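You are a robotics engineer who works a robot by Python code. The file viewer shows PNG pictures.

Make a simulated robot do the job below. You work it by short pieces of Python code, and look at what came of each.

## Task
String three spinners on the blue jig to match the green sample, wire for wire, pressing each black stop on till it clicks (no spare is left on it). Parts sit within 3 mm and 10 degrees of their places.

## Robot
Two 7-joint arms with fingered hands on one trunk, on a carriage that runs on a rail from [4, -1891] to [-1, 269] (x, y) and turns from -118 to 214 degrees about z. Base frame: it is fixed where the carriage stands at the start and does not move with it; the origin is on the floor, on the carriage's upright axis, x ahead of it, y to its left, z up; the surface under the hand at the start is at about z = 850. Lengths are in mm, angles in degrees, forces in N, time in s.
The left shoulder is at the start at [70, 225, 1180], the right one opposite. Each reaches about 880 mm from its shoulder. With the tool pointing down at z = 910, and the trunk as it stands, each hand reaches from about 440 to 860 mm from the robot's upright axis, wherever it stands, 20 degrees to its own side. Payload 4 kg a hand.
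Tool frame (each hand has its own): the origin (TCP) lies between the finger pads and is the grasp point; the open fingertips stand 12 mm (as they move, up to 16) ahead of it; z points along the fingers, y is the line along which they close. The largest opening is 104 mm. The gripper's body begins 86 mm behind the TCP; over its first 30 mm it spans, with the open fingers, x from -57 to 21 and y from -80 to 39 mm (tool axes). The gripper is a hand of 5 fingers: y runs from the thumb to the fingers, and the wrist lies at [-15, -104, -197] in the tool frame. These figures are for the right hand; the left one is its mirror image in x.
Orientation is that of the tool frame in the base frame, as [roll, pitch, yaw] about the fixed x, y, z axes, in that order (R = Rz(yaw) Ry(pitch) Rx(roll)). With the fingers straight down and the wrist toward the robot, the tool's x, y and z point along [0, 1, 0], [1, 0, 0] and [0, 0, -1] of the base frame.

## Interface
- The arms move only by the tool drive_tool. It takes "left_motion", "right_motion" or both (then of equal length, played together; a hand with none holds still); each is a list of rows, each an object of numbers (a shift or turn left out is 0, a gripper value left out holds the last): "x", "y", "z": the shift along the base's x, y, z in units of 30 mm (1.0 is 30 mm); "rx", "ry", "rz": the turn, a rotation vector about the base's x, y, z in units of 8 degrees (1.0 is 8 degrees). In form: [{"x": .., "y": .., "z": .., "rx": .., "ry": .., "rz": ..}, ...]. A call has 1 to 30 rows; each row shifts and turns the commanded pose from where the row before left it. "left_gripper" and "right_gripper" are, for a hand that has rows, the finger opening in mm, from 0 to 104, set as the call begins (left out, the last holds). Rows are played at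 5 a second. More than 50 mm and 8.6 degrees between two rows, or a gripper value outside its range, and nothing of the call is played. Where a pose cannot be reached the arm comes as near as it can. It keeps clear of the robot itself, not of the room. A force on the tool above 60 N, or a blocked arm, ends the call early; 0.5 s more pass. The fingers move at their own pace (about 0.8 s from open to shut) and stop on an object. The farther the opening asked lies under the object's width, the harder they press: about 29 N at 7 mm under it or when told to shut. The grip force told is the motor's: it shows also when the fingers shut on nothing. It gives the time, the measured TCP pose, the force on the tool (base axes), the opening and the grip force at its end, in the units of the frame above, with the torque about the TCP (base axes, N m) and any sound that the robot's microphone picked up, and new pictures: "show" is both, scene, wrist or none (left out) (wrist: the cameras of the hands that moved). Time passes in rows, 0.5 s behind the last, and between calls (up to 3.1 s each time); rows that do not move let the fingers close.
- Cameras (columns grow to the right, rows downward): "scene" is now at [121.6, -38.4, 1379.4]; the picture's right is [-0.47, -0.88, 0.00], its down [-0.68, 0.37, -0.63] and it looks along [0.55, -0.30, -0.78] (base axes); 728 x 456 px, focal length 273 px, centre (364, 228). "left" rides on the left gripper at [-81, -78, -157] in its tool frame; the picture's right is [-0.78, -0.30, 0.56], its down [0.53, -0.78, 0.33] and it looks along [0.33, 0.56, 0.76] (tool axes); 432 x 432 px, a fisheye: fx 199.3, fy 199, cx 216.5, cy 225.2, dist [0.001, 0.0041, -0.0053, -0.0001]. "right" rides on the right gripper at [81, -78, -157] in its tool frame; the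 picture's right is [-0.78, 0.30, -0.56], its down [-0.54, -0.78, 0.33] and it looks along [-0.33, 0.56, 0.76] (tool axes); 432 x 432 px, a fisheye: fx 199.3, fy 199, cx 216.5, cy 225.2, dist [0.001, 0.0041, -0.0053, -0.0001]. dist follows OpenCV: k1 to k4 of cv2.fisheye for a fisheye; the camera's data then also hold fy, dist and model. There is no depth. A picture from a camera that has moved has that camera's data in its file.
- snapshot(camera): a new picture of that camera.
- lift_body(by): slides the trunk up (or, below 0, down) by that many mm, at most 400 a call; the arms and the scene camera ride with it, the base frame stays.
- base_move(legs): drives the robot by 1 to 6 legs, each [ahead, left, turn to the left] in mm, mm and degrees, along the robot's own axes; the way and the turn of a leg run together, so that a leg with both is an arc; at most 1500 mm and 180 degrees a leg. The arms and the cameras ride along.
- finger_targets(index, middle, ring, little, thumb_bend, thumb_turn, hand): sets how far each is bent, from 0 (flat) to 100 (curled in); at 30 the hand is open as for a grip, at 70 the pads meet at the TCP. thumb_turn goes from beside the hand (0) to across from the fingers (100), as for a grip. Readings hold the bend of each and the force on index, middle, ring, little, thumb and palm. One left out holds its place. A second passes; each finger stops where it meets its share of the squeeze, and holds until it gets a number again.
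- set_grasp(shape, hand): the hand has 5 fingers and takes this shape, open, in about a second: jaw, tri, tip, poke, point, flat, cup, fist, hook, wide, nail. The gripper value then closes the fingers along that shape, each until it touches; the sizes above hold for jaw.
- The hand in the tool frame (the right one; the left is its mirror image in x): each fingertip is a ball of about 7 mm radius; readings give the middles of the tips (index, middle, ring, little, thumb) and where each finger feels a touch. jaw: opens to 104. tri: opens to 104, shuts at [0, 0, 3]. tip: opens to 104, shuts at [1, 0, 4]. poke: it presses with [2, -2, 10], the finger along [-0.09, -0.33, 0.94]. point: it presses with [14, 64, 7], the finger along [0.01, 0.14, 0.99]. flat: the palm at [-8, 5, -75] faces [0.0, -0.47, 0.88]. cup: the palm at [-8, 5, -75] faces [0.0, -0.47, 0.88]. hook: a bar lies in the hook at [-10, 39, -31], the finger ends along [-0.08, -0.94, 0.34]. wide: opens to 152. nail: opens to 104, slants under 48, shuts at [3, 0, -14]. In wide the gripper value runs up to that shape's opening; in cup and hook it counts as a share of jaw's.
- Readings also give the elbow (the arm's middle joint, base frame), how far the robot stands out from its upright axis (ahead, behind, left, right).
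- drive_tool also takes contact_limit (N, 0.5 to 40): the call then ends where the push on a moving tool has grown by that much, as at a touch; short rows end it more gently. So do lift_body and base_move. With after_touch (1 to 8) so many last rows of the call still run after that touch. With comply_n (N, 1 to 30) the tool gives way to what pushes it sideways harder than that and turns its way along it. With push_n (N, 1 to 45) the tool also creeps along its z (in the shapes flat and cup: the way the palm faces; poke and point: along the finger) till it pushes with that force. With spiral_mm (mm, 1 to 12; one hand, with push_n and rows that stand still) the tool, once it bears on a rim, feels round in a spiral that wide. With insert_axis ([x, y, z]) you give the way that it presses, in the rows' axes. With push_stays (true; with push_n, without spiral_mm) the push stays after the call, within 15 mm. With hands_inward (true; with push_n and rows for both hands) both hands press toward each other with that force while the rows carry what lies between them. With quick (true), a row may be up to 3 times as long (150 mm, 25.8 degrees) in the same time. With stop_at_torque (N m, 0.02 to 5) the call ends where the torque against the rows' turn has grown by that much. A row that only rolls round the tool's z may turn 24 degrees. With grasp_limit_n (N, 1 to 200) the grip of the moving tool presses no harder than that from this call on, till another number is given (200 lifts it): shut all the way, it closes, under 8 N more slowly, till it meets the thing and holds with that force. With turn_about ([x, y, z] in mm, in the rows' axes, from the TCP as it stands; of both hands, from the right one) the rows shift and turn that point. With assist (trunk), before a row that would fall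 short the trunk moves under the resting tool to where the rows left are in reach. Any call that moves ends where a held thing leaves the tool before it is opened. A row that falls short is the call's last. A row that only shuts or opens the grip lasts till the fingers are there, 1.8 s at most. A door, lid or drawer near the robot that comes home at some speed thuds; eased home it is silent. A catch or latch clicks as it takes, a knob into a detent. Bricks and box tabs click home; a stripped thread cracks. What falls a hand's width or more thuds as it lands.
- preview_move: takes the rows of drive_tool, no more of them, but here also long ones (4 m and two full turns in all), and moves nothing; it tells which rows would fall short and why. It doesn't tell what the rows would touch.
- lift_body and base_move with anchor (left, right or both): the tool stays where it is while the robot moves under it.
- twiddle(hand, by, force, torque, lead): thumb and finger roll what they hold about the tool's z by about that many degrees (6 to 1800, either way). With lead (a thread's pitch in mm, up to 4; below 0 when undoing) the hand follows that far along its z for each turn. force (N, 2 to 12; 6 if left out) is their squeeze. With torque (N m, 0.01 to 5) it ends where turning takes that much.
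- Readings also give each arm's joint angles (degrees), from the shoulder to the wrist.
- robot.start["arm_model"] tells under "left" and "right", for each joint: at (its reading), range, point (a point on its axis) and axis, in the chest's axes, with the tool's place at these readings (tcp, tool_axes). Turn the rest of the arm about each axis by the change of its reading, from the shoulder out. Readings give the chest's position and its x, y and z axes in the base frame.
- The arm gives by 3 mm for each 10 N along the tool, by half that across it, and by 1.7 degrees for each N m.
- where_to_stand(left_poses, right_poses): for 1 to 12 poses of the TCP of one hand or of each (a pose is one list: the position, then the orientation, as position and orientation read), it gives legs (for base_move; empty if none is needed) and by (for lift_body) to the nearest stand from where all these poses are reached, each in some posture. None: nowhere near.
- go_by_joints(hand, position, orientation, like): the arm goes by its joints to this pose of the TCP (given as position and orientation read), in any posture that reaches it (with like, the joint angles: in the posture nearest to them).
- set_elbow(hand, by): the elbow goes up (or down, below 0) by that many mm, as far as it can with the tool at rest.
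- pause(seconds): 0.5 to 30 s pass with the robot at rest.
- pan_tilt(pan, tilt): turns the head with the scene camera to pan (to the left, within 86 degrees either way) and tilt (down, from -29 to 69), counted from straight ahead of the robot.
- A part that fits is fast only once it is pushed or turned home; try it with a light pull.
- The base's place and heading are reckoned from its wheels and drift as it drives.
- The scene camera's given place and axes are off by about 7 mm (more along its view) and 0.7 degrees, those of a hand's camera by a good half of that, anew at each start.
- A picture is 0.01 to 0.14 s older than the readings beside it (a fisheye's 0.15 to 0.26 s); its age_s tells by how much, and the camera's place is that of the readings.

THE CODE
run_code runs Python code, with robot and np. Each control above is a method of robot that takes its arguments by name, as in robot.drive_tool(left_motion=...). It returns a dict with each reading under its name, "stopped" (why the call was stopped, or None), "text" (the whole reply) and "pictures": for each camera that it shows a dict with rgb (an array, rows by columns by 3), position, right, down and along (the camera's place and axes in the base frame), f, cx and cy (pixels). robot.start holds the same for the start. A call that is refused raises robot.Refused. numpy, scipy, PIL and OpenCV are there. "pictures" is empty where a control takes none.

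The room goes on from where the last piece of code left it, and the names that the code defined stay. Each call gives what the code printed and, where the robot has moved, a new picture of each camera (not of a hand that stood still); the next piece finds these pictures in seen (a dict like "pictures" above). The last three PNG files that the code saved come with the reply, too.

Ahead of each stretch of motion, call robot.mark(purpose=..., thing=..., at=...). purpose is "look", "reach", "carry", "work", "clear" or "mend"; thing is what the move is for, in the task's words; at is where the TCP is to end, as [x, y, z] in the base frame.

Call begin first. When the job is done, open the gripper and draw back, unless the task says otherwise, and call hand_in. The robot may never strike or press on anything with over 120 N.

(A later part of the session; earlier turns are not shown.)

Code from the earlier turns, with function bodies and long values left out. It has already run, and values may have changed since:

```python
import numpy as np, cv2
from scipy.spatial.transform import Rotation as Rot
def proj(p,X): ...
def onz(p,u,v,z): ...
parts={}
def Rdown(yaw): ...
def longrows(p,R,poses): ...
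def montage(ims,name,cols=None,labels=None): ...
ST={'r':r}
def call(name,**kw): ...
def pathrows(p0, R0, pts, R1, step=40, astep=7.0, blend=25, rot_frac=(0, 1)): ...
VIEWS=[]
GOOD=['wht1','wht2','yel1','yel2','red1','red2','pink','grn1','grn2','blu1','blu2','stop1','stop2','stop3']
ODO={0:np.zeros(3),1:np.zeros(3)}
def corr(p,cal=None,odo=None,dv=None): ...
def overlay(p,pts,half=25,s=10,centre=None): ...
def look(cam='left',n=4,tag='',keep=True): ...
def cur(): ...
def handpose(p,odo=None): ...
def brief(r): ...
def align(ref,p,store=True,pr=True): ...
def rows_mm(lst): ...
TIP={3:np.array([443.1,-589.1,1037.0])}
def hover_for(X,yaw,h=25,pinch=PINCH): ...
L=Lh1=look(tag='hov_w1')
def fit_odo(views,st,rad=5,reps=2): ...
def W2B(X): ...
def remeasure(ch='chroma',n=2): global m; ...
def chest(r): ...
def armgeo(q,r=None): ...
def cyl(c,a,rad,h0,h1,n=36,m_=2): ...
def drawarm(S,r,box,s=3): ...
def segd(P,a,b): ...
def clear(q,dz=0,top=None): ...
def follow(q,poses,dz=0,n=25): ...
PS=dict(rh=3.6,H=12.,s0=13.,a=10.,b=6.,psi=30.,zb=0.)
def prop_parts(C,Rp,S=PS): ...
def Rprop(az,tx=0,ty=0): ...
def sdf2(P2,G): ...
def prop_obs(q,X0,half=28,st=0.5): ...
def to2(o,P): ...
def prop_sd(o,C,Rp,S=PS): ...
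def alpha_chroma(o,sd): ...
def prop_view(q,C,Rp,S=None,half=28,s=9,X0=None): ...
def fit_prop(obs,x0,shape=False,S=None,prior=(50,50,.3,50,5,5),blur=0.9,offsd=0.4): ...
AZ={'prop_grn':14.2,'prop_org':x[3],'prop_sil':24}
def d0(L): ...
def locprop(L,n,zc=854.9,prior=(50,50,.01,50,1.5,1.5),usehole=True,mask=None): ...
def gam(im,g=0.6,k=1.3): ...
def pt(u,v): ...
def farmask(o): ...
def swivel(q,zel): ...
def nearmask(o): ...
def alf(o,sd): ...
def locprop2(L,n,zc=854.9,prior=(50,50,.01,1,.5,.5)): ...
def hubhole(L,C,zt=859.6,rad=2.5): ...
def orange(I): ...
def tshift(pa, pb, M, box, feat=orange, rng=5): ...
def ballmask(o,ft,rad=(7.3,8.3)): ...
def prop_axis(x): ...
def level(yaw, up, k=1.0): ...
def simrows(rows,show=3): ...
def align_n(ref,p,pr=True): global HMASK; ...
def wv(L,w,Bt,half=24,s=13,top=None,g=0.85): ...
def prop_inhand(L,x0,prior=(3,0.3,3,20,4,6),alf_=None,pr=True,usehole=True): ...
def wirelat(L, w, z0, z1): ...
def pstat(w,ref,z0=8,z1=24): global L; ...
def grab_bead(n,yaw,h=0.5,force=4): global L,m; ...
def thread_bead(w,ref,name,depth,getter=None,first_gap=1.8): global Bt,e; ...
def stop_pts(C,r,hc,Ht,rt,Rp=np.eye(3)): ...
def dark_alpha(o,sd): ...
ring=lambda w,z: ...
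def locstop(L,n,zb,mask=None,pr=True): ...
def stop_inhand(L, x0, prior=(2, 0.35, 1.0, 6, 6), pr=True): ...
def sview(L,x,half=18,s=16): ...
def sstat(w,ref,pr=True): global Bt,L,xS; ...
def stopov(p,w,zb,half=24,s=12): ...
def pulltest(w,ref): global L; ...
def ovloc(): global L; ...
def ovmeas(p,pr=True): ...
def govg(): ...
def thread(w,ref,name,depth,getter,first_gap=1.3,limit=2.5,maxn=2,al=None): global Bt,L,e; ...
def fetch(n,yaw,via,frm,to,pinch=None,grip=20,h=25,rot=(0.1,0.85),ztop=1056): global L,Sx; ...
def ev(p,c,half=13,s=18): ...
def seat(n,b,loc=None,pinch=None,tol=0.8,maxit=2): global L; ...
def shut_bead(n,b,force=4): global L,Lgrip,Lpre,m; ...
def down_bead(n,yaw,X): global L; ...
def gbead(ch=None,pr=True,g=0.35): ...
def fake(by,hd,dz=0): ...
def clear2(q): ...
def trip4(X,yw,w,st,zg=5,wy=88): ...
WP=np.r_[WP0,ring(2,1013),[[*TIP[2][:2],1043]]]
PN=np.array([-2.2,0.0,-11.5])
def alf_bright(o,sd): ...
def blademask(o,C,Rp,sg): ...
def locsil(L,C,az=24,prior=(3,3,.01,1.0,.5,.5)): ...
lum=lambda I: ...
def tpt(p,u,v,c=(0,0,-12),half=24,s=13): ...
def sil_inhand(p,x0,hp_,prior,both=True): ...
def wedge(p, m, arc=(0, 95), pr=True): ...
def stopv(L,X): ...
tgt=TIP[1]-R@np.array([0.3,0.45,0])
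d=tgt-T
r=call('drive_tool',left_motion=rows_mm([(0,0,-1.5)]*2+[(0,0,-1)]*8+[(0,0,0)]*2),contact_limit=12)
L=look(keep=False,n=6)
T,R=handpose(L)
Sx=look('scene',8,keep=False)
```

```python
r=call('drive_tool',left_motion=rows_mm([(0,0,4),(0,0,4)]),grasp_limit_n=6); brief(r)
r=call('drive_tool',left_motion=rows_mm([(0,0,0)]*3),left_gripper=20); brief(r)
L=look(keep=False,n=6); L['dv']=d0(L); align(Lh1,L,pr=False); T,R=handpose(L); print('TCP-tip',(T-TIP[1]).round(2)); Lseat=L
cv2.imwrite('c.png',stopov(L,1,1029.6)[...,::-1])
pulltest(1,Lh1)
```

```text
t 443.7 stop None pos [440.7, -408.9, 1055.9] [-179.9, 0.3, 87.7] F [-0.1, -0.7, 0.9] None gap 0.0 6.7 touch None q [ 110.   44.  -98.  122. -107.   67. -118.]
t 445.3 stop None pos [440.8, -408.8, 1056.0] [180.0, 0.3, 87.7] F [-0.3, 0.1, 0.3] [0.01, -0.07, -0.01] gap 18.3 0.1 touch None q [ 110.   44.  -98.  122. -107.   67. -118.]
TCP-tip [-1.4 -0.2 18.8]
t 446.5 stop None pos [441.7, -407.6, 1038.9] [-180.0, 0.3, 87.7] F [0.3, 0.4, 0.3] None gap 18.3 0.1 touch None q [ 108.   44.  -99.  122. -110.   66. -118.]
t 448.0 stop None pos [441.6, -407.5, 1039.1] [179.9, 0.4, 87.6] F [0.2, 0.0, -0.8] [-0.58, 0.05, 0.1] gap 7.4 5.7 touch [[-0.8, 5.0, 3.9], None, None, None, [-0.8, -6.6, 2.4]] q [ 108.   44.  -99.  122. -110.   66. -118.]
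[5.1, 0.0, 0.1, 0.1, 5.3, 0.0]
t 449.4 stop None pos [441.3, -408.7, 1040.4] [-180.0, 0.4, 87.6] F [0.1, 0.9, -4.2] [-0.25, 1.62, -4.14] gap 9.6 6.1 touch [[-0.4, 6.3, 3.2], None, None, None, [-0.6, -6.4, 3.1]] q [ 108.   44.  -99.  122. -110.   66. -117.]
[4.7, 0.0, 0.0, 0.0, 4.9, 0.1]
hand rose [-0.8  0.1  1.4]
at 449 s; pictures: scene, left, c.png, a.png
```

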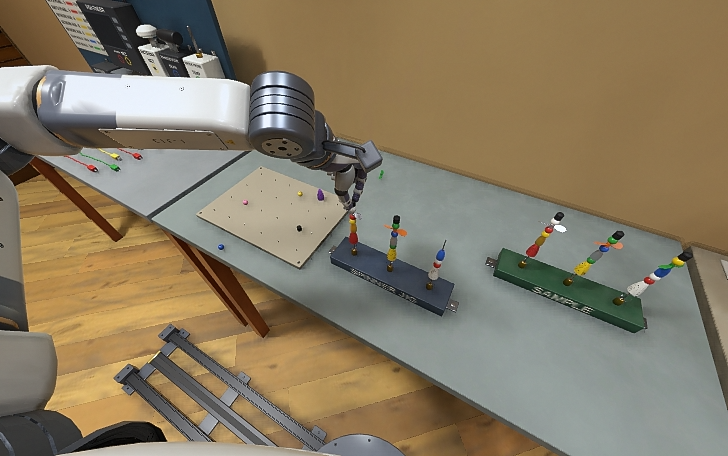

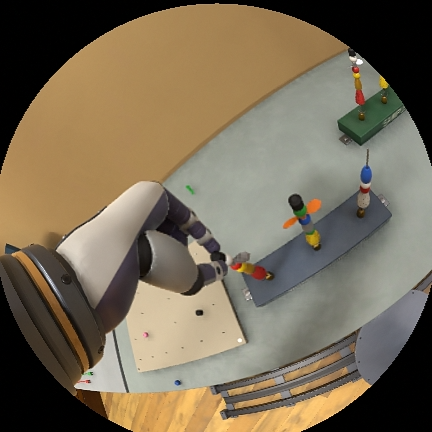

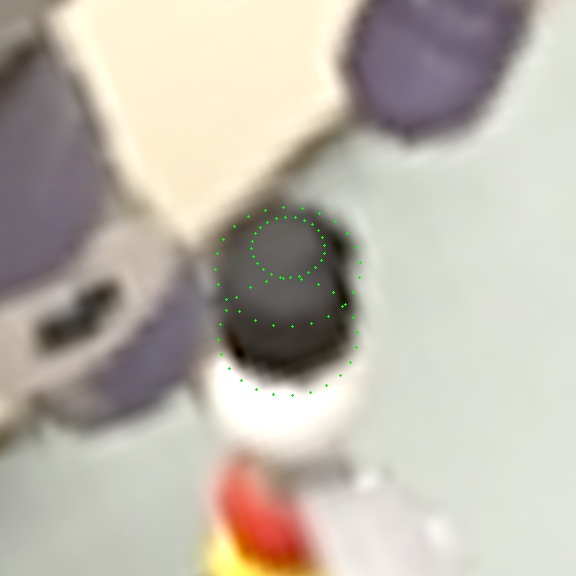

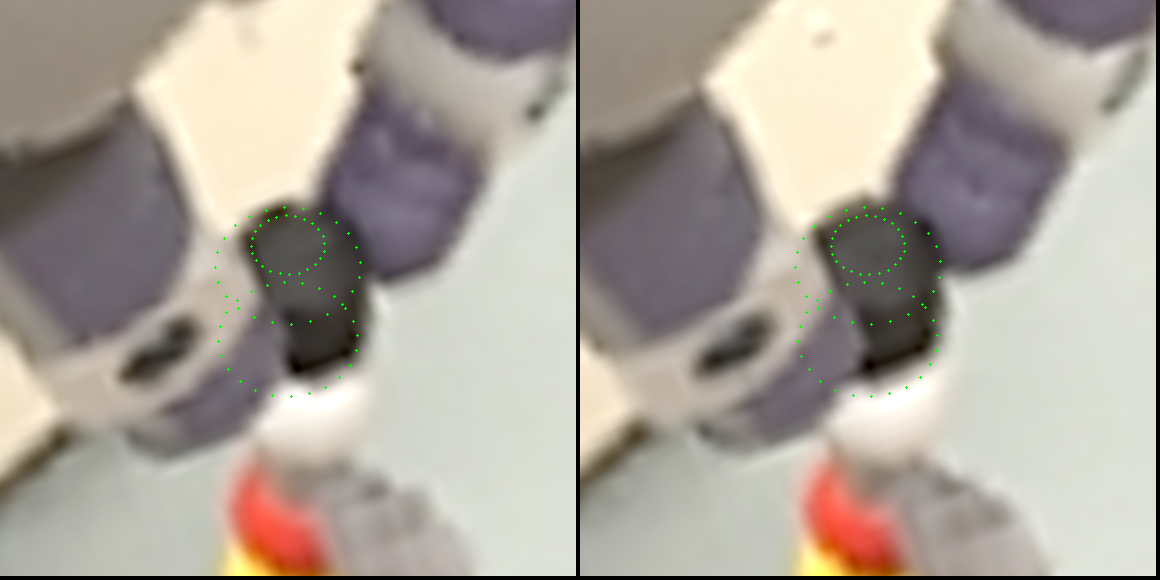

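```python
r=ST['r']; print(r['right_position'],r['right_orientation'],[ (k,r[k]) for k in r if 'elbow' in k or 'stands' in k or 'trunk' in k or 'robot' in k])
res=[]
for by in (-460,-430,-400,-370):
  for hd in (-30,-24,-18,-12):
    st=(by,hd,0)
    a=[yw for yw in (185,195,205) if trip4(parts['prop_grn'],yw,3,st,zg=-12) is None]
    if not a: print(st,'prop no'); continue
    b_=[yw for yw in (88,110,130) if trip4(parts['yel1'],yw,3,st) is None]
    c_=[yw for yw in (110,125,140,155) if trip4(parts['stop1'],yw,3,st) is None]
    print(st,a,b_,c_)
```

```text
[548.9, -963.2, 1261.0] [-180.0, -0.1, 109.8] [('left_elbow', [144.6, -129.9, 1254.7]), ('right_elbow', [252.9, -1164.5, 1257.9]), ('trunk travel left (down, up)', [-674.0, 266.0]), ('robot x, y, heading', [-0.9, -662.3, 19.9]), ('stands out', [549.0, 608.0, 1126.0, 1406.0])]
(-460, -30, 0) [185, 195, 205] [88, 110, 130] []
(-460, -24, 0) [185, 195, 205] [88, 110, 130] [155]
(-460, -18, 0) [185] [88, 110, 130] [140, 155]
(-460, -12, 0) prop no
(-430, -30, 0) [185, 195, 205] [88, 110, 130] []
(-430, -24, 0) [185, 195] [88, 110, 130] [155]
(-430, -18, 0) [185] [88, 110, 130] [140, 155]
(-430, -12, 0) prop no
(-400, -30, 0) [185, 195, 205] [88, 110, 130] [155]
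(-400, -24, 0) [185, 195] [88, 110, 130] [155]
(-400, -18, 0) prop no
(-400, -12, 0) prop no
(-370, -30, 0) [185, 195] [88, 110, 130] [155]
(-370, -24, 0) [185] [88, 110, 130] [140, 155]
(-370, -18, 0) prop no
(-370, -12, 0) prop no
at 449 s; pictures: scene
```

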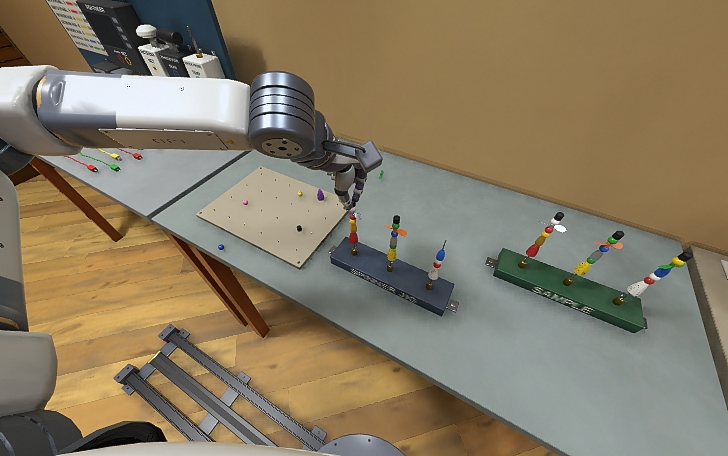

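```python
p0,R0=cur(); up=1105-p0[2]
robot.mark(purpose='clear',thing='black stop on wire 1',at=[p0[0]+10,p0[1],1105])
r=call('drive_tool',left_motion=rows_mm([(0,0,-1.5),(0,0,0),(0,0,up*.12),(0,0,up*.28),(4,0,up*.35),(6,0,up*.25+1.5)]),left_gripper=22); brief(r)
Sx=look('scene',6,keep=False); SW1=Sx
robot.mark(purpose='reach',thing='green propeller',at=[761,-318,872])
r=call('base_move',legs=[[-9.7,217,-44.8]]); brief(r); print(r['robot x, y, heading'],r['right_position'])
STAND=3; ODO[3]=np.zeros(3)
montage([overlay(SW1,[(TIP[1],0.4)],60,6,centre=TIP[1]-[0,0,45])],'a.png')
```

```text
t 451.1 stop None pos [451.9, -410.7, 1108.0] [-179.9, 0.3, 87.7] F [-0.4, -0.1, 0.1] None gap 21.0 0.1 touch None q [ 114.   43.  -96.  117.  -99.   69. -123.]
t 454.0 stop None pos [494.6, -594.1, 1106.1] [180.0, 0.2, 42.1] F [-0.4, -0.2, -0.3] None gap 21.1 0.1 touch None q [ 114.   43.  -95.  117.  -99.   69. -123.]
[1.8, -450.6, -26.0] [167.9, -1049.5, 1261.5]
at 454 s; pictures: scene, right, left, a.png
```

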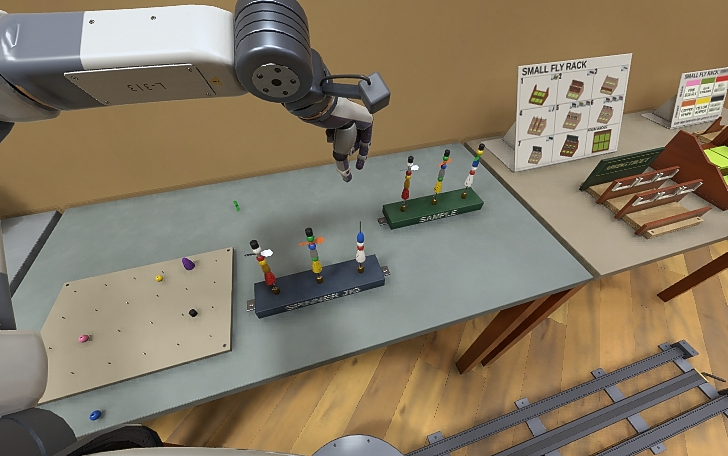

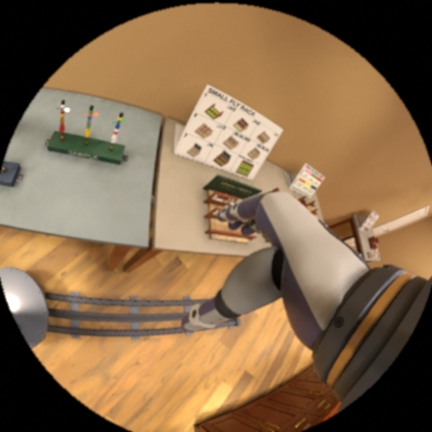

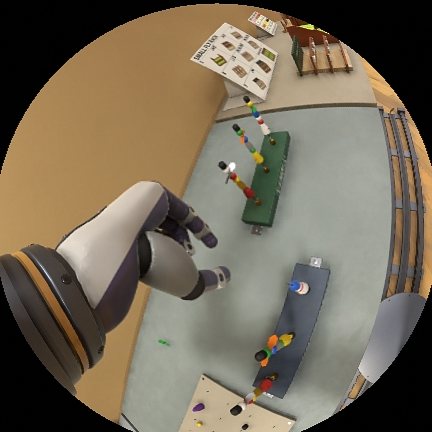

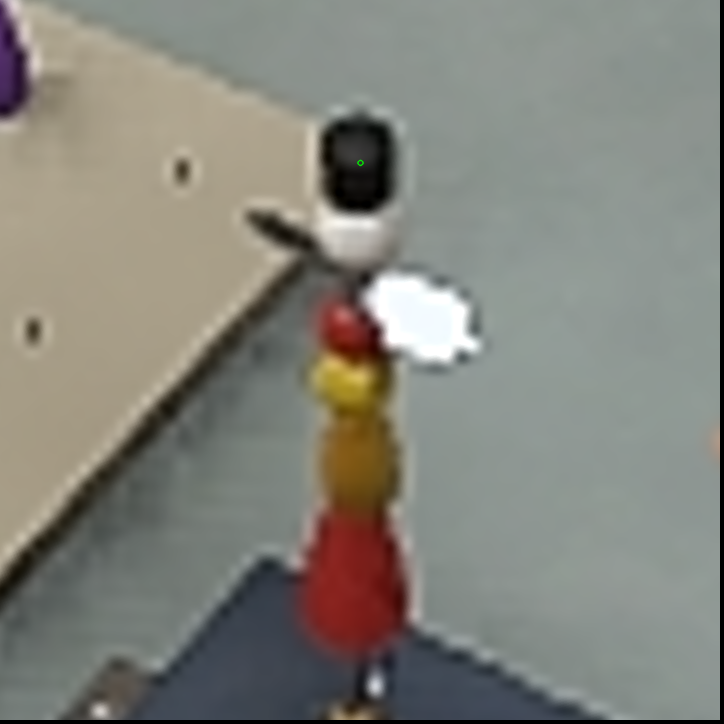

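```python
S=look('scene',8,tag='st3'); L=look('left',6,tag='st3')
print(GOOD)
fit_odo([S,L],3)
montage([overlay(S,[(TIP[3],0.4)],30,10,centre=TIP[3]-[0,0,15]),overlay(S,[(parts['prop_grn'],0.4)],30,10,centre=parts['prop_grn']),overlay(L,[(parts['prop_grn'],0.4)],30,10,centre=parts['prop_grn'])],'a.png')
```

```text
['wht1', 'wht2', 'yel1', 'yel2', 'red1', 'red2', 'pink', 'grn1', 'grn2', 'blu1', 'blu2', 'stop1', 'stop2', 'stop3']
odo [ 1.29 -1.    0.18] [1.24 1.27 0.13] [array([ 0.03, -0.01, -0.18, -0.01,  0.01,  0.  ])] [('scene', 'st3', {'yel1': 0.17, 'pink': 0.23, 'blu2': 0.17, 'stop1': 0.14})]
at 454 s; pictures: a.png
```

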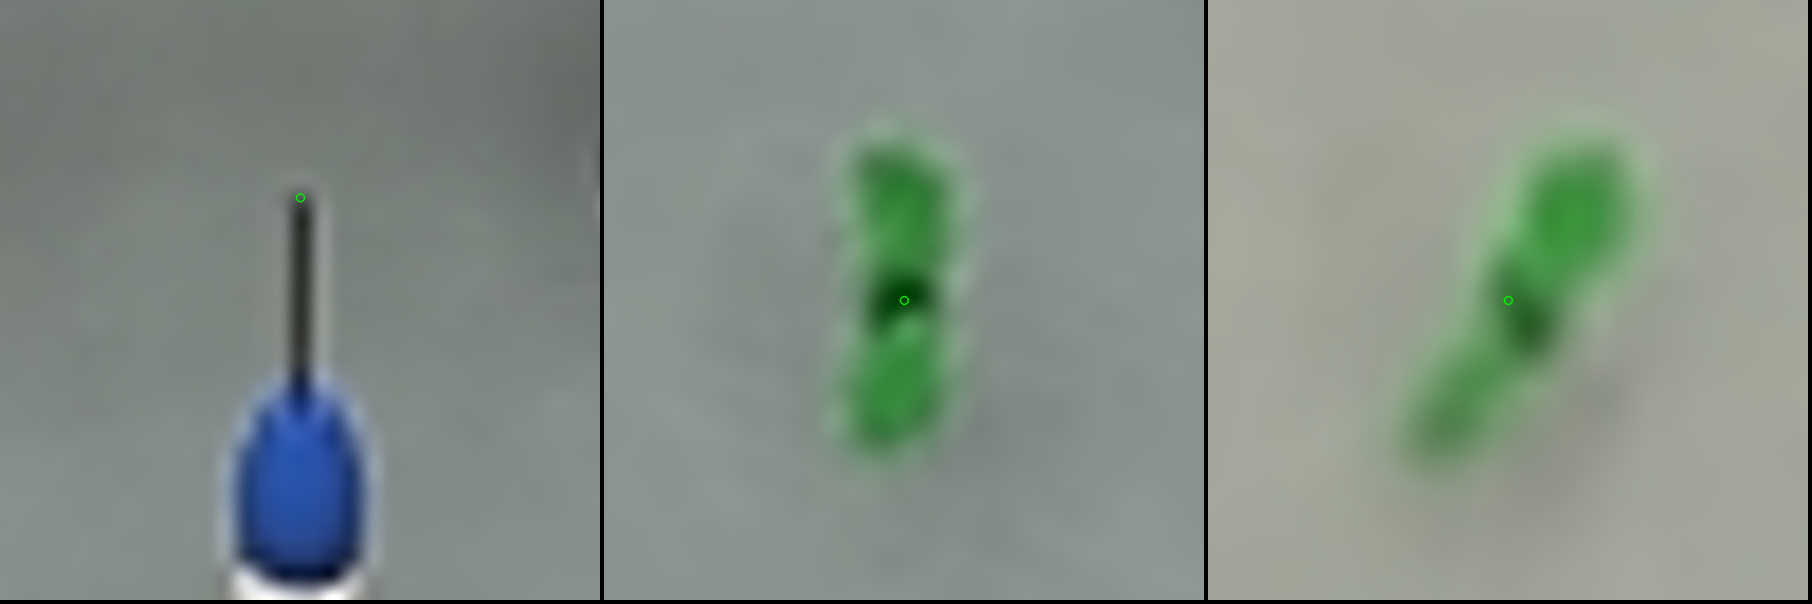

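```python
q=corr(S)
im=S['rgb'] if 'rgb' in S else None
crop=cv2.resize(np.clip(im[130:230,100:400],0,255).astype(np.uint8),None,fx=4,fy=4,interpolation=cv2.INTER_CUBIC); cv2.imwrite('a.png',crop[...,::-1])
for u,v in((150,195),(240,178),(300,168),(240,172),(300,163)): print((u,v),onz(q,u,v,850).round())
print(WP.min(0),WP.max(0),len(WP))
n='prop_grn'; print(AZ[n])
x,o=locprop(S,n,usehole=False); x,o=locprop(L,n,usehole=False)
PN=np.array(PN)
for yaw in (196,200,205):
    H=W2B(hover_for(parts[n],yaw,29,PN)); p0,R0=cur()
    rows=pathrows(p0,R0,[(600,-520,1100),(730,-370,1010),H+[0,0,50],H],Rdown(yaw),45,astep=7.5,blend=60,rot_frac=(0.0,0.9))
    print(yaw,len(rows),robot.preview_move(left_motion=rows+rows_mm([(0,0,-31)])).get('left hand would fall short')); simrows(rows+rows_mm([(0,0,-31)]),show=5)
```

```text
(150, 195) [883. -72. 850.]
(240, 178) [ 893. -324.  850.]
(300, 168) [ 894. -512.  850.]
(240, 172) [ 925. -324.  850.]
(300, 163) [ 922. -515.  850.]
[ 418.8 -589.5  880. ] [ 464.8 -409.5 1043. ] 115
14.2
prop_grn [ 761.7 -317.3  854.9   14.7    0.1    0.1] pinch point in tool [413.49, 499.03, 205.88]
prop_grn [ 762.3 -319.   854.9   14.5    0.1    0.1] pinch point in tool [383.11, -26.8, 246.02]
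196 24 None
[ 504. -589. 1106.] [180.   0.  45.] {'wrist': 211, 'fore': 222, 'flange': 151, 'hand': 87, 'cam': 200} [472.0, -185.0, 1287.0]
[ 589. -526. 1097.] [-180.    0.   82.] {'wrist': 204, 'fore': 217, 'flange': 161, 'hand': 101, 'cam': 202} [468.0, -175.0, 1289.0]
[ 659. -452. 1059.] [-180.    0.  120.] {'wrist': 197, 'fore': 207, 'flange': 179, 'hand': 128, 'cam': 206} [475.0, -182.0, 1274.0]
[ 722. -377. 1009.] [-180.    0.  158.] {'wrist': 237, 'fore': 214, 'flange': 224, 'hand': 186, 'cam': 248} [489.0, -205.0, 1244.0]
[ 756. -322.  922.] [-180.    0. -164.] {'wrist': 281, 'fore': 189, 'flange': 273, 'hand': 269, 'cam': 298} [502.0, -261.0, 1181.0]
[ 758. -318.  841.] [-180.    0. -164.] {'wrist': 267, 'fore': 153, 'flange': 274, 'hand': 271, 'cam': 294} [499.0, -284.0, 1134.0]
min {'wrist': 196, 'fore': 153, 'flange': 151, 'hand': 87, 'cam': 200} [  83.   27. -110.   34.  -98.   99.  -41.]
200 25 None
[ 503. -589. 1106.] [180.   0.  45.] {'wrist': 211, 'fore': 222, 'flange': 151, 'hand': 87, 'cam': 200} [472.0, -185.0, 1287.0]
[ 585. -529. 1098.] [-180.    0.   81.] {'wrist': 205, 'fore': 218, 'flange': 160, 'hand': 100, 'cam': 202} [469.0, -177.0, 1290.0]
[ 654. -458. 1063.] [-180.    0.  119.] {'wrist': 197, 'fore': 207, 'flange': 176, 'hand': 124, 'cam': 204} [475.0, -184.0, 1277.0]
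[ 715. -386. 1017.] [-180.    0.  156.] {'wrist': 234, 'fore': 214, 'flange': 219, 'hand': 177, 'cam': 245} [488.0, -206.0, 1249.0]
[ 752. -329.  940.] [-180.    0. -167.] {'wrist': 278, 'fore': 196, 'flange': 267, 'hand': 260, 'cam': 293} [501.0, -254.0, 1193.0]
[ 758. -318.  841.] [ 180.    0. -160.] {'wrist': 274, 'fore': 149, 'flange': 279, 'hand': 270, 'cam': 300} [498.0, -297.0, 1128.0]
min {'wrist': 197, 'fore': 149, 'flange': 151, 'hand': 87, 'cam': 200} [  82.   25. -110.   28.  -97.  101.  -41.]
205 26 None
[ 503. -589. 1106.] [180.   0.  45.] {'wrist': 211, 'fore': 222, 'flange': 152, 'hand': 87, 'cam': 200} [472.0, -185.0, 1287.0]
[ 581. -532. 1099.] [-180.    0.   81.] {'wrist': 205, 'fore': 218, 'flange': 159, 'hand': 98, 'cam': 202} [469.0, -179.0, 1291.0]
[ 648. -464. 1067.] [-180.    0.  118.] {'wrist': 197, 'fore': 208, 'flange': 174, 'hand': 121, 'cam': 204} [475.0, -187.0, 1279.0]
[ 708. -395. 1024.] [-180.    0.  155.] {'wrist': 230, 'fore': 215, 'flange': 214, 'hand': 168, 'cam': 241} [487.0, -208.0, 1254.0]
[ 748. -337.  954.] [-180.    0. -169.] {'wrist': 276, 'fore': 200, 'flange': 262, 'hand': 252, 'cam': 289} [501.0, -252.0, 1202.0]
[ 758. -319.  872.] [-180.    0. -155.] {'wrist': 287, 'fore': 159, 'flange': 284, 'hand': 267, 'cam': 306} [499.0, -301.0, 1142.0]
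[ 758. -319.  841.] [-180.    0. -155.] {'wrist': 283, 'fore': 140, 'flange': 284, 'hand': 267, 'cam': 306} [494.0, -321.0, 1118.0]
min {'wrist': 197, 'fore': 140, 'flange': 151, 'hand': 87, 'cam': 200} [  80.   21. -110.   18.  -95.  102.  -42.]
at 454 s; pictures: scene, a.png
```

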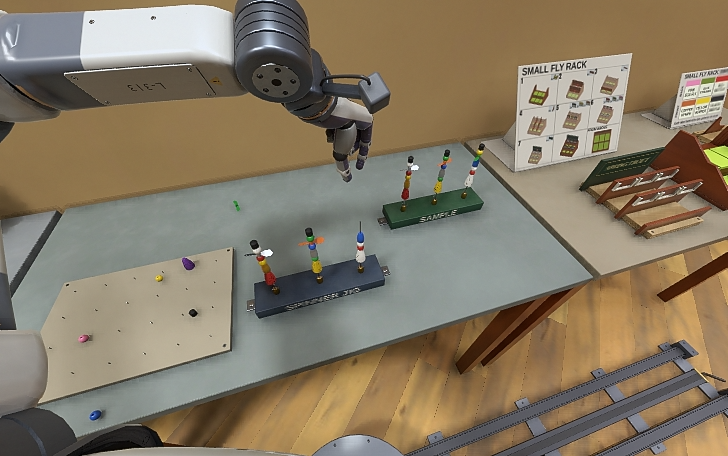

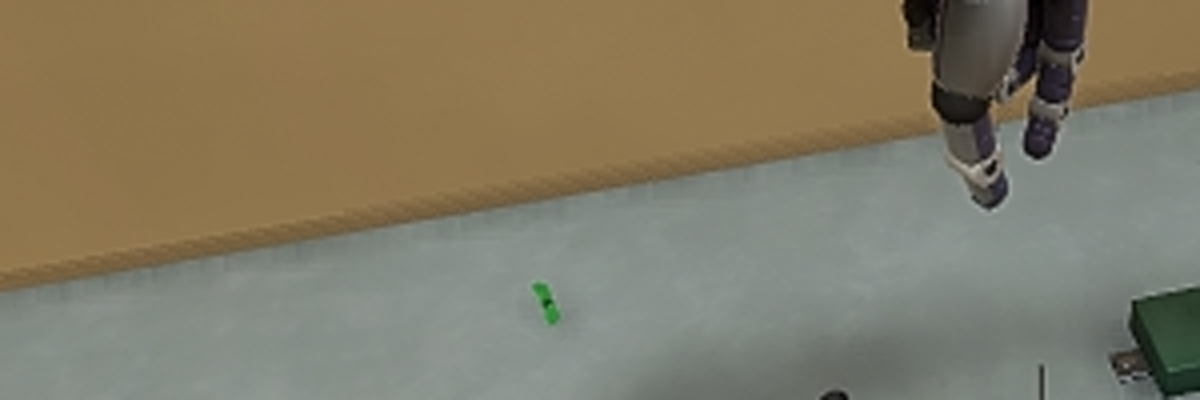

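```python
print([(i,p['cam'],p['tag'],p['stand']) for i,p in enumerate(VIEWS)])
Rr=look('right',6,keep=False)
cv2.imwrite('a.png',cv2.resize(np.clip(Rr['rgb'],0,255).astype(np.uint8),None,fx=3,fy=3,interpolation=cv2.INTER_CUBIC)[...,::-1])
cv2.imwrite('b.png',cv2.resize(np.clip(S['rgb'],0,255).astype(np.uint8),None,fx=2.4,fy=2.4,interpolation=cv2.INTER_CUBIC)[...,::-1])
p=robot.start['pictures']; cv2.imwrite('c.png',np.hstack([cv2.resize(p[k]['rgb'],None,fx=2,fy=2,interpolation=cv2.INTER_CUBIC) for k in('left','right')])[...,::-1])
```

```text
[(0, 'scene', 'start', 0), (1, 'left', 'start', 0), (2, 'right', 'start', 0), (3, 'scene', 'stand1', 1), (4, 'left', 'stand1', 1), (5, 'right', 'stand1', 1), (6, 'left', 'way1', 1), (7, 'scene', 'way1', 1), (8, 'left', 'hov_wb', 1), (9, 'scene', 'hov_wb', 1), (10, 'left', 'at_wb', 1), (11, 'left', 'hov_wb2', 1), (12, 'left', 'at_wb2', 1), (13, 'left', 'way2', 1), (14, 'left', 'hov_w3', 1), (15, 'left', 'hov_red1', 1), (16, 'left', 'at_red1', 1), (17, 'left', 'hov_wht2', 1), (18, 'left', 'at_wht2', 1), (19, 'left', 'hov_ob', 1), (20, 'left', 'at_oval_blu', 1), (21, 'left', 'hov_yb', 1), (22, 'left', 'at_body_yel', 1), (23, 'left', 'lying1', 1), (24, 'left', 'hov_yb2', 1), (25, 'left', 'at_yb2', 1), (26, 'left', 'hov_w2', 1), (27, 'left', 'hov_rb', 1), (28, 'left', 'at_body_red', 1), (29, 'left', 'hov_w1', 1), (30, 'left', 'hov_grn1', 1), (31, 'left', 'at_grn1', 1), (32, 'left', 'hov_os', 1), (33, 'left', 'at_oval_sil', 1), (34, 'scene', 'stand2', 2), (35, 'left', 'stand2', 2), (36, 'left', 'hov_blu1', 2), (37, 'left', 'at_blu1', 2), (38, 'left', 'hov_po', 2), (39, 'left', 'at_po', 2), (40, 'left', 'at_po2', 2), (41, 'left', 'at_po3', 2), (42, 'left', 'hov_po2', 2), (43, 'left', 'hov_po3', 2), (44, 'left', 'hov_po4', 2), (45, 'left',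 'at_po4', 2), (46, 'left', 'at_po5', 2), (47, 'left', 'at_po6', 2), (48, 'left', 'hov_grn2', 2), (49, 'left', 'at_grn2', 2), (50, 'left', 'hov_stop3', 2), (51, 'left', 'at_stop3', 2), (52, 'left', 'hov_og', 2), (53, 'left', 'hov_yel2', 2), (54, 'left', 'at_yel2', 2), (55, 'left', 'hov_red2', 2), (56, 'left', 'at_red2', 2), (57, 'left', 'hov_ps', 2), (58, 'left', 'hov_ps2', 2), (59, 'left', 'at_ps', 2), (60, 'left', 'at_ps2', 2), (61, 'left', 'hov_wht1', 2), (62, 'left', 'at_wht1', 2), (63, 'left', 'hov_stop2', 2), (64, 'left', 'at_stop2', 2), (65, 'scene', 'st3', 3), (66, 'left', 'st3', 3)]
at 454 s; pictures: a.png, b.png, c.png
```

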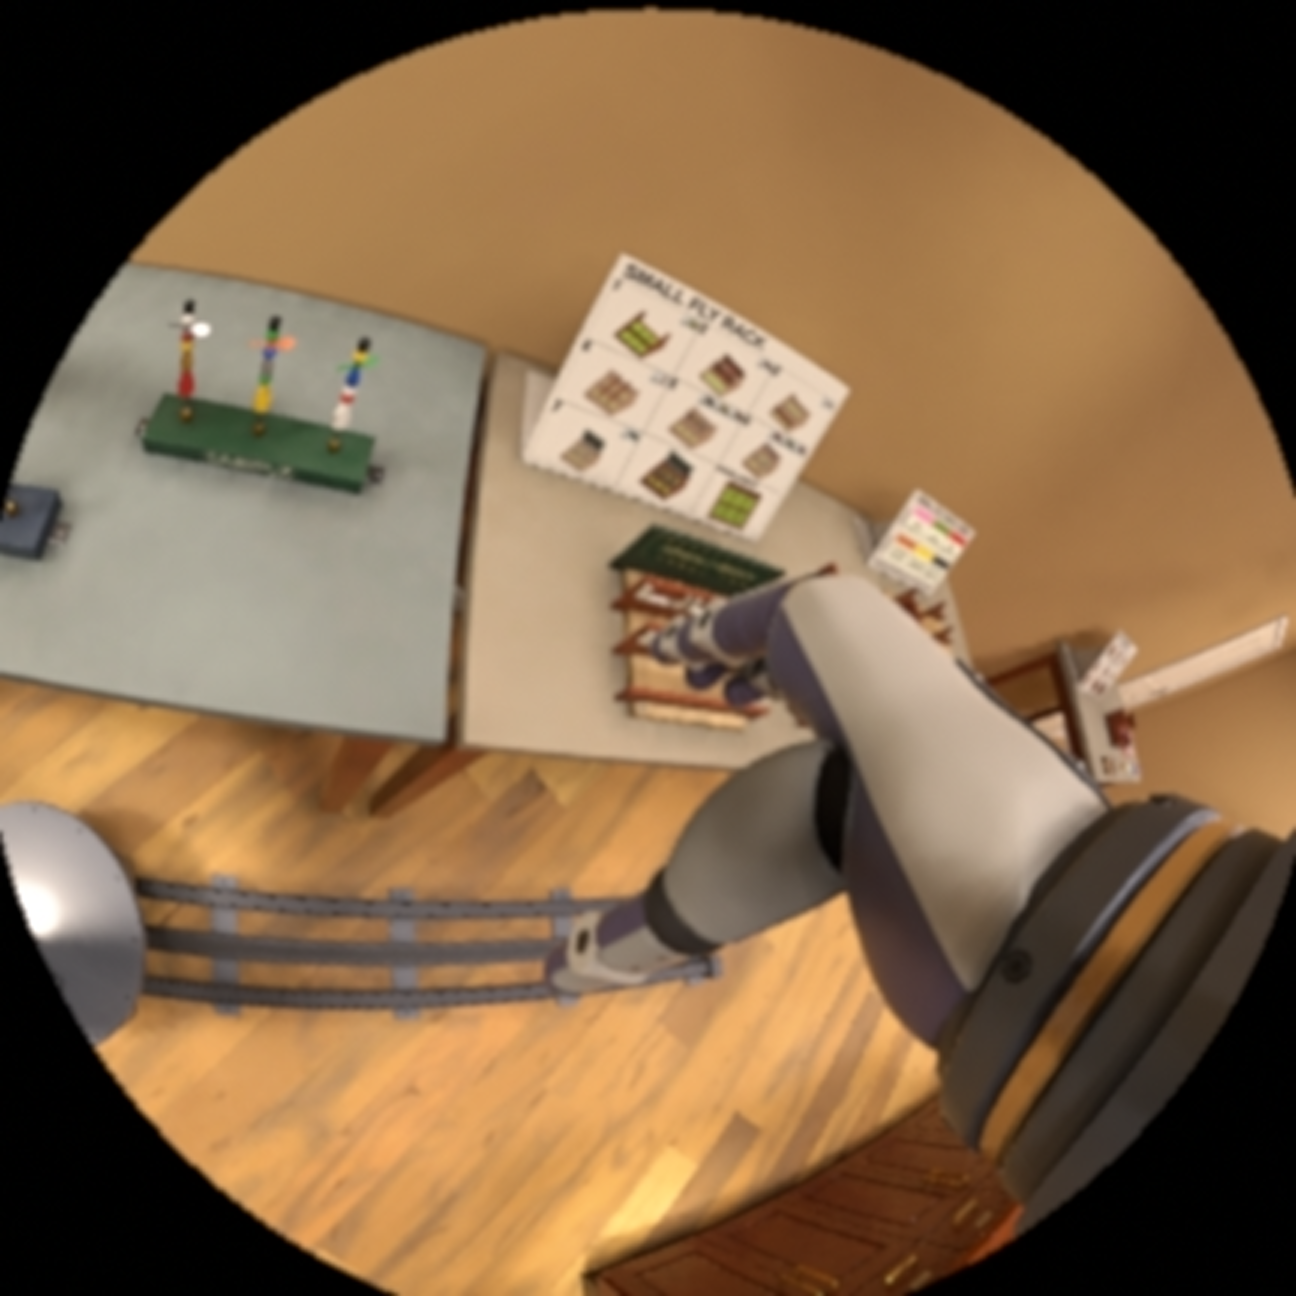

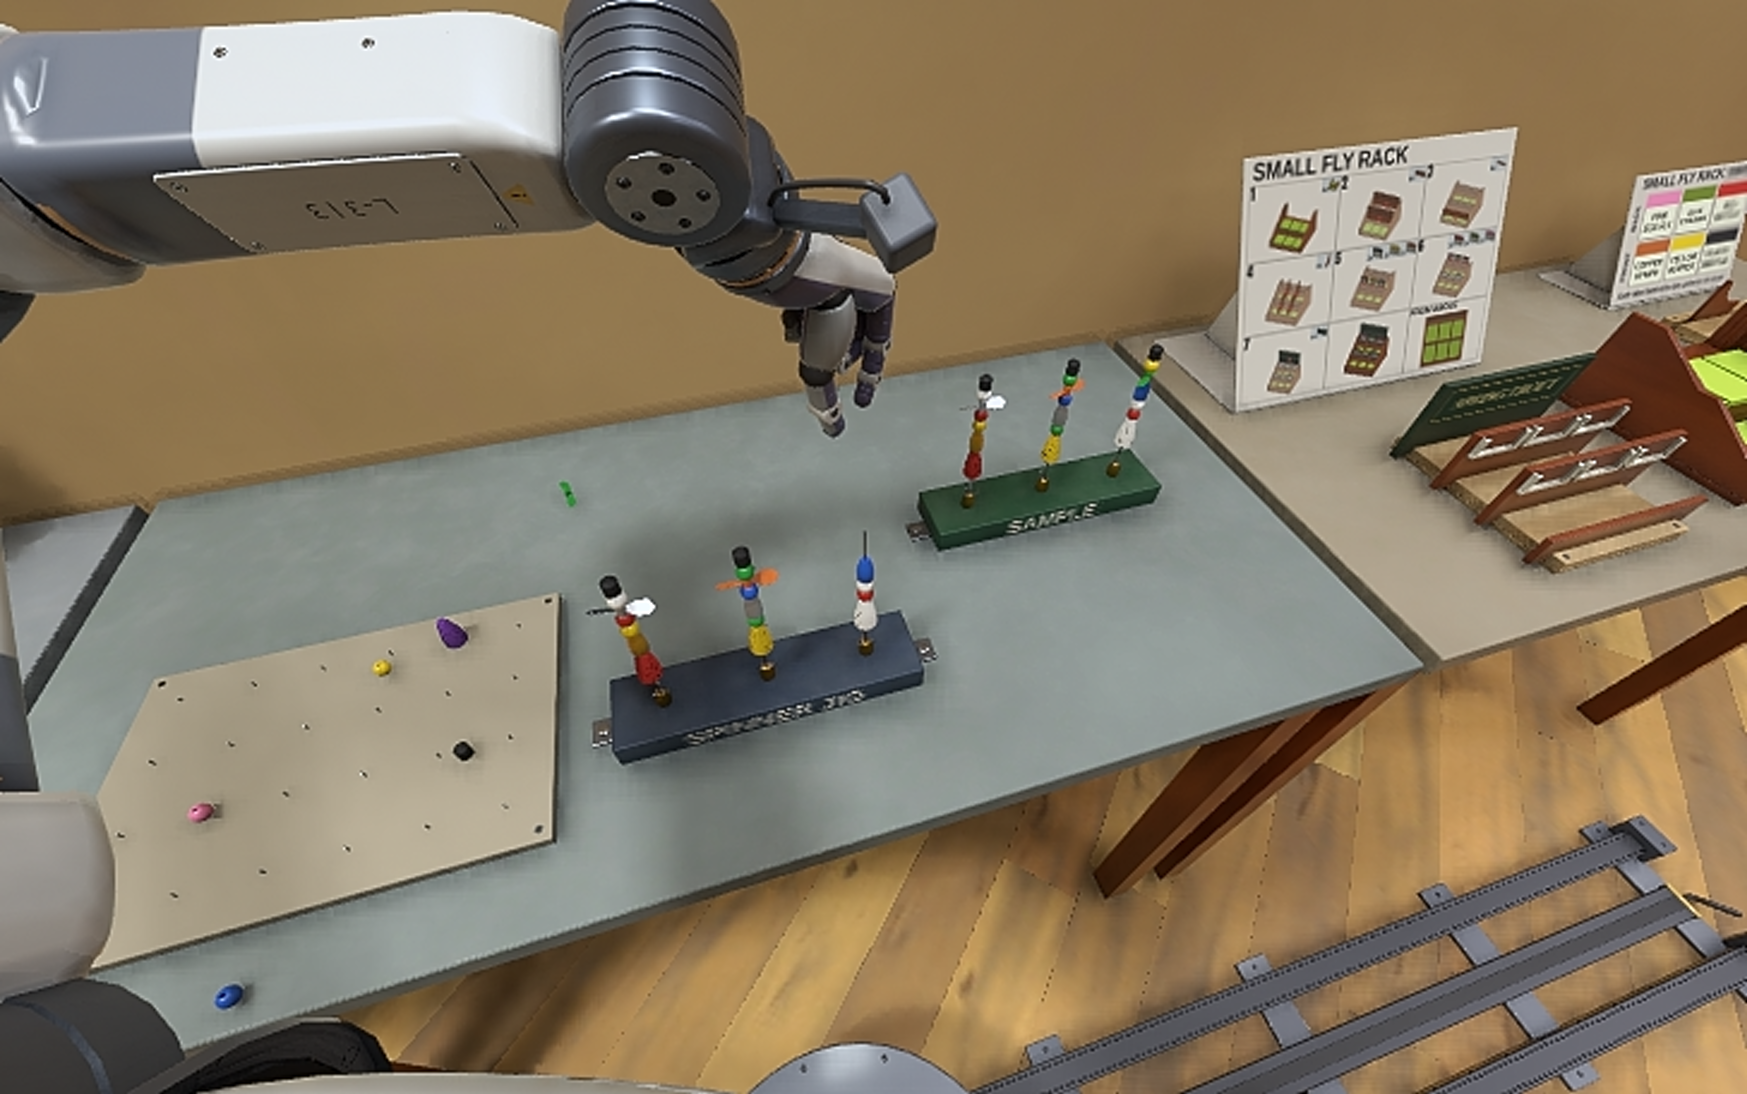

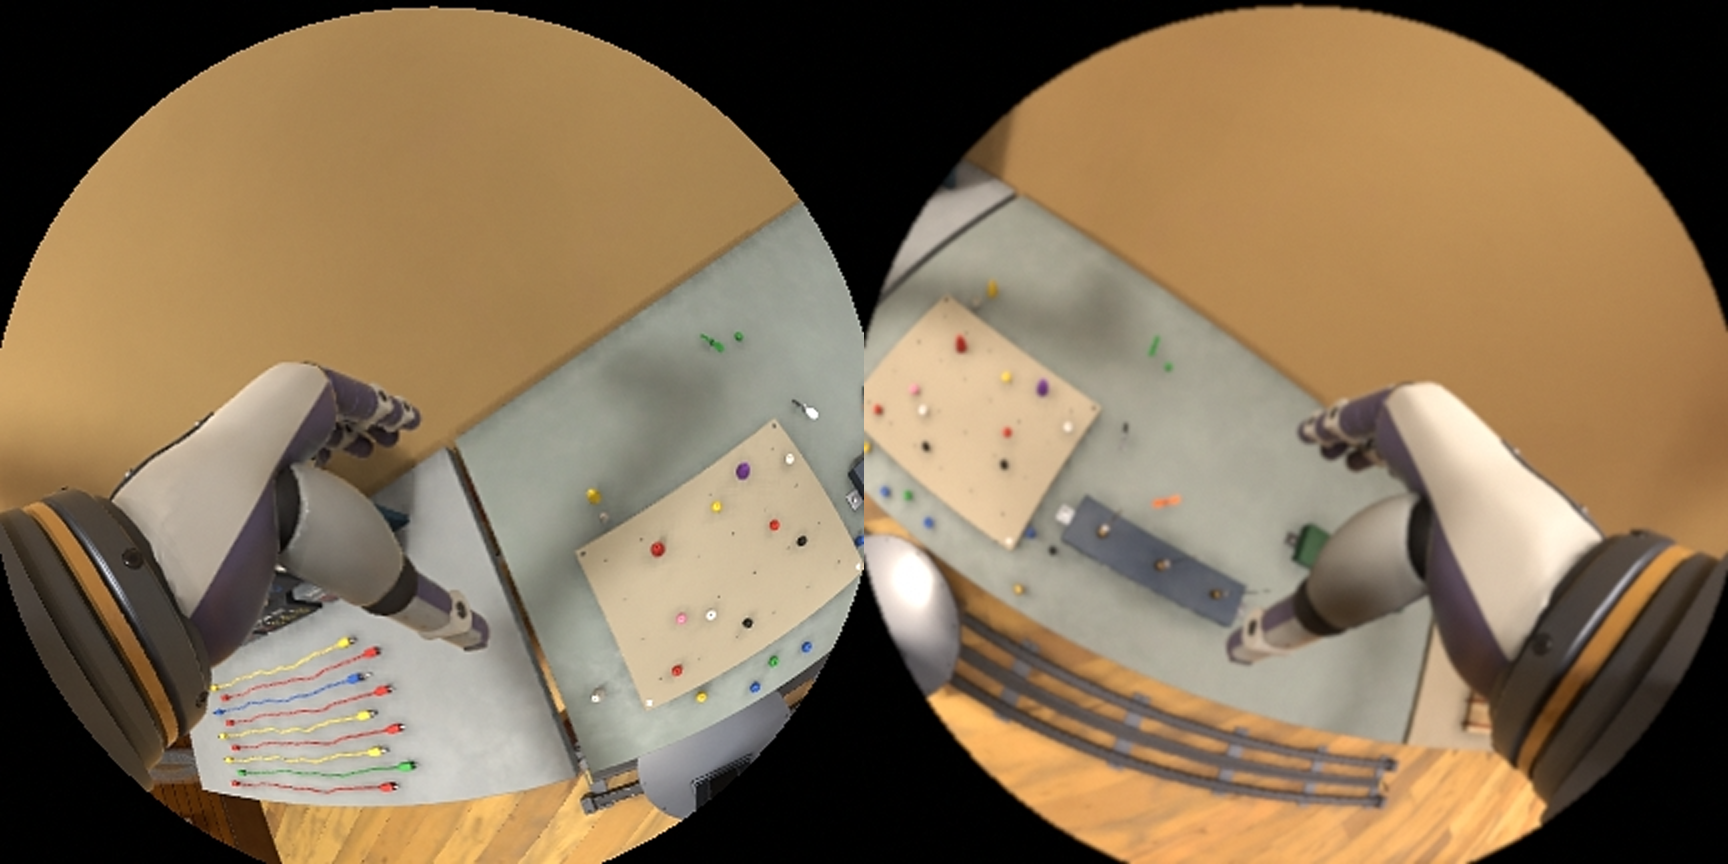

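```python
n='prop_grn'; parts[n]=np.array([761.6,-317.6,854.9]); AZ[n]=14.5
def trip5(X,yw,w,st,zg=5,wy=88,first=False):
    by,hd,dz=st; c=np.array([1.8,-450.6,0]); Rb=Rot.from_euler('z',-(hd+26.0),degrees=True).as_matrix()
    tf=lambda P,R:(c+Rb@(np.array(P,float)-c-[0,by+450.6,dz]),Rb@R)
    X=np.array(X,float); Rg=Rdown(yw); W=TIP[w]; Rm=Rdown((yw+wy)/2); mid=np.r_[(X[:2]+W[:2])/2+[25,0],1075]
    ps=([] if first else [(W+[0,0,45],Rdown(wy))])+[(mid,Rm if not first else Rg),(X+[5,0,60],Rg),(X+[0,0,zg],Rg),(X+[5,0,60],Rg),(mid,Rm),(W+[0,0,40],Rdown(wy)),(W+[0,0,-28],level(wy,np.array([0,0.12,-1])/1.007))]
    p0,R0=cur()
    return robot.preview_move(left_motion=longrows(p0,R0,[tf(*x) for x in ps])).get('left hand would fall short')
for yaw in (20,30,36,41):
    print(yaw,trip5(parts[n],yaw,3,(-450.6,-26,0),zg=-12,first=True))
for by in (-450,-380,-300,-220,-150):
  for hd in (-40,-26,-12,0):
    print((by,hd),[yw for yw in (18,26,34,41) if trip5(parts[n],yw,3,(by,hd,0),zg=-12,first=True) is None],[yw for yw in (88,110,130) if trip5(parts['yel1'],yw,3,(by,hd,0)) is None],[yw for yw in (88,110,125,140,155) if trip5(parts['stop1'],yw,3,(by,hd,0)) is None])
```

```text
20 row 1, 2, 3, 4, 5 (row 1: joint 7 at its end (1 is at the shoulder); short by 45.0 mm and 5.0 degrees; another posture of the arm reaches the last pose; with assist the robot looks for a place from which the rows are in reach)
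30 row 1, 2, 3, 4, 5 (row 1: joint 7 at its end (1 is at the shoulder); short by 6.0 mm and 1.0 degrees; another posture of the arm reaches the last pose; with assist the robot looks for a place from which the rows are in reach)
36 row 2, 3, 4, 5 (row 2: joint 7 at its end (1 is at the shoulder); short by 199.0 mm and 0.0 degrees; another posture of the arm reaches the last pose; with assist the robot looks for a place from which the rows are in reach)
41 row 2, 3, 4, 5 (row 2: joint 7 at its end (1 is at the shoulder); short by 136.0 mm and 2.0 degrees; another posture of the arm reaches the last pose; with assist the robot looks for a place from which the rows are in reach)
(-450, -40) [] [130] []
(-450, -26) [] [88, 110, 130] [155]
(-450, -12) [] [88, 110, 130] [125, 140, 155]
(-450, 0) [] [88, 110, 130] [88, 110, 125, 140, 155]
(-380, -40) [] [130] []
(-380, -26) [] [88, 110, 130] [140, 155]
(-380, -12) [] [88, 110, 130] [88, 110, 125, 140, 155]
(-380, 0) [] [88, 110, 130] [88, 110, 125, 140, 155]
(-300, -40) [] [88, 110, 130] [155]
(-300, -26) [] [88, 110, 130] [125, 140, 155]
(-300, -12) [] [88, 110, 130] [88, 110, 125, 140, 155]
(-300, 0) [] [] []
(-220, -40) [41] [88, 110, 130] [125, 140, 155]
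(-220, -26) [] [88, 110, 130] [88, 110, 125, 140, 155]
(-220, -12) [] [] []
(-220, 0) [] [] []
(-150, -40) [41] [88, 110, 130] [88, 110, 125, 140, 155]
(-150, -26) [] [] []
(-150, -12) [] [] []
(-150, 0) [] [] []
at 454 s; pictures: scene
```

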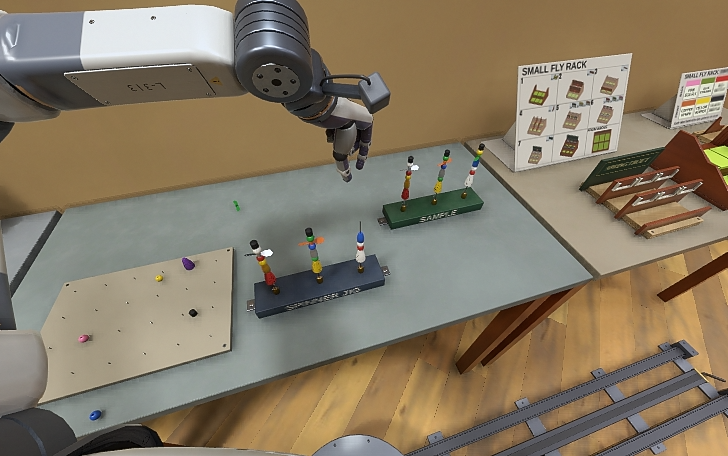

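```python
print(PS)
# table edge
q=corr(S); I=S['rgb'].astype(float)
for u in (160,200,240,280,310):
    col=I[140:220,u-1:u+2].mean(1); g=col[:,2]-col[:,0]; mid=(g[:8].mean()+g[-8:].mean())/2; k=np.argmax(g>mid); v=140+k-1+(mid-g[k-1])/(g[k]-g[k-1]); print(u,round(v,1),onz(q,u,v,850).round(1))
# camera box
T,R=handpose(L); lens=np.array([-81,-78,-157.]); ax=np.array([[-0.78,-0.30,0.56],[0.53,-0.78,0.33],[0.33,0.56,0.76]])
BOX=np.array([lens+a*17*ax[0]+b*15*ax[1]+c*ax[2] for a in(-1,1) for b in(-1,1) for c in(0,-28)])
im=cv2.resize(np.clip(S['rgb'][55:130,330:410],0,255).astype(np.uint8),None,fx=10,fy=10,interpolation=cv2.INTER_CUBIC)
for P in BOX:
    u=proj(q,T+R@P); cv2.circle(im,(int((u[0]-330+.5)*10),int((u[1]-55+.5)*10)),4,(0,255,0),-1)
cv2.imwrite('a.png',im[...,::-1])
for al in (-30,-20,-15,-10,0,10,27):
    Pp=np.vstack(prop_parts(np.array([0,0,4.9]),Rprop(-al,0,0),PS)[1:])
    print(al,[round(float(min(np.linalg.norm(Pp-np.array([0,s*yy,7]),axis=1).min() for s in(1,-1))-7),1) for yy in(10,14.5)])
```

```text
{'rh': 3.4, 'H': 9.8, 's0': 12.3, 'a': 10.6, 'b': 5.4, 'psi': 35.0, 'zb': 0.0, 'e': 0.28}
160 192.0 [889.4 -97.3 850. ]
200 185.1 [ 890.9 -207.8  850. ]
240 178.4 [ 891.4 -324.5  850. ]
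280 171.5 [ 892.8 -447.6  850. ]
310 166.5 [ 893.1 -544.5  850. ]
-30 [-1.5, 1.7]
-20 [-0.2, 3.3]
-15 [0.3, 4.0]
-10 [0.8, 4.7]
0 [1.7, 5.7]
10 [1.5, 5.3]
27 [0.1, 3.3]
at 454 s; pictures: a.png
```

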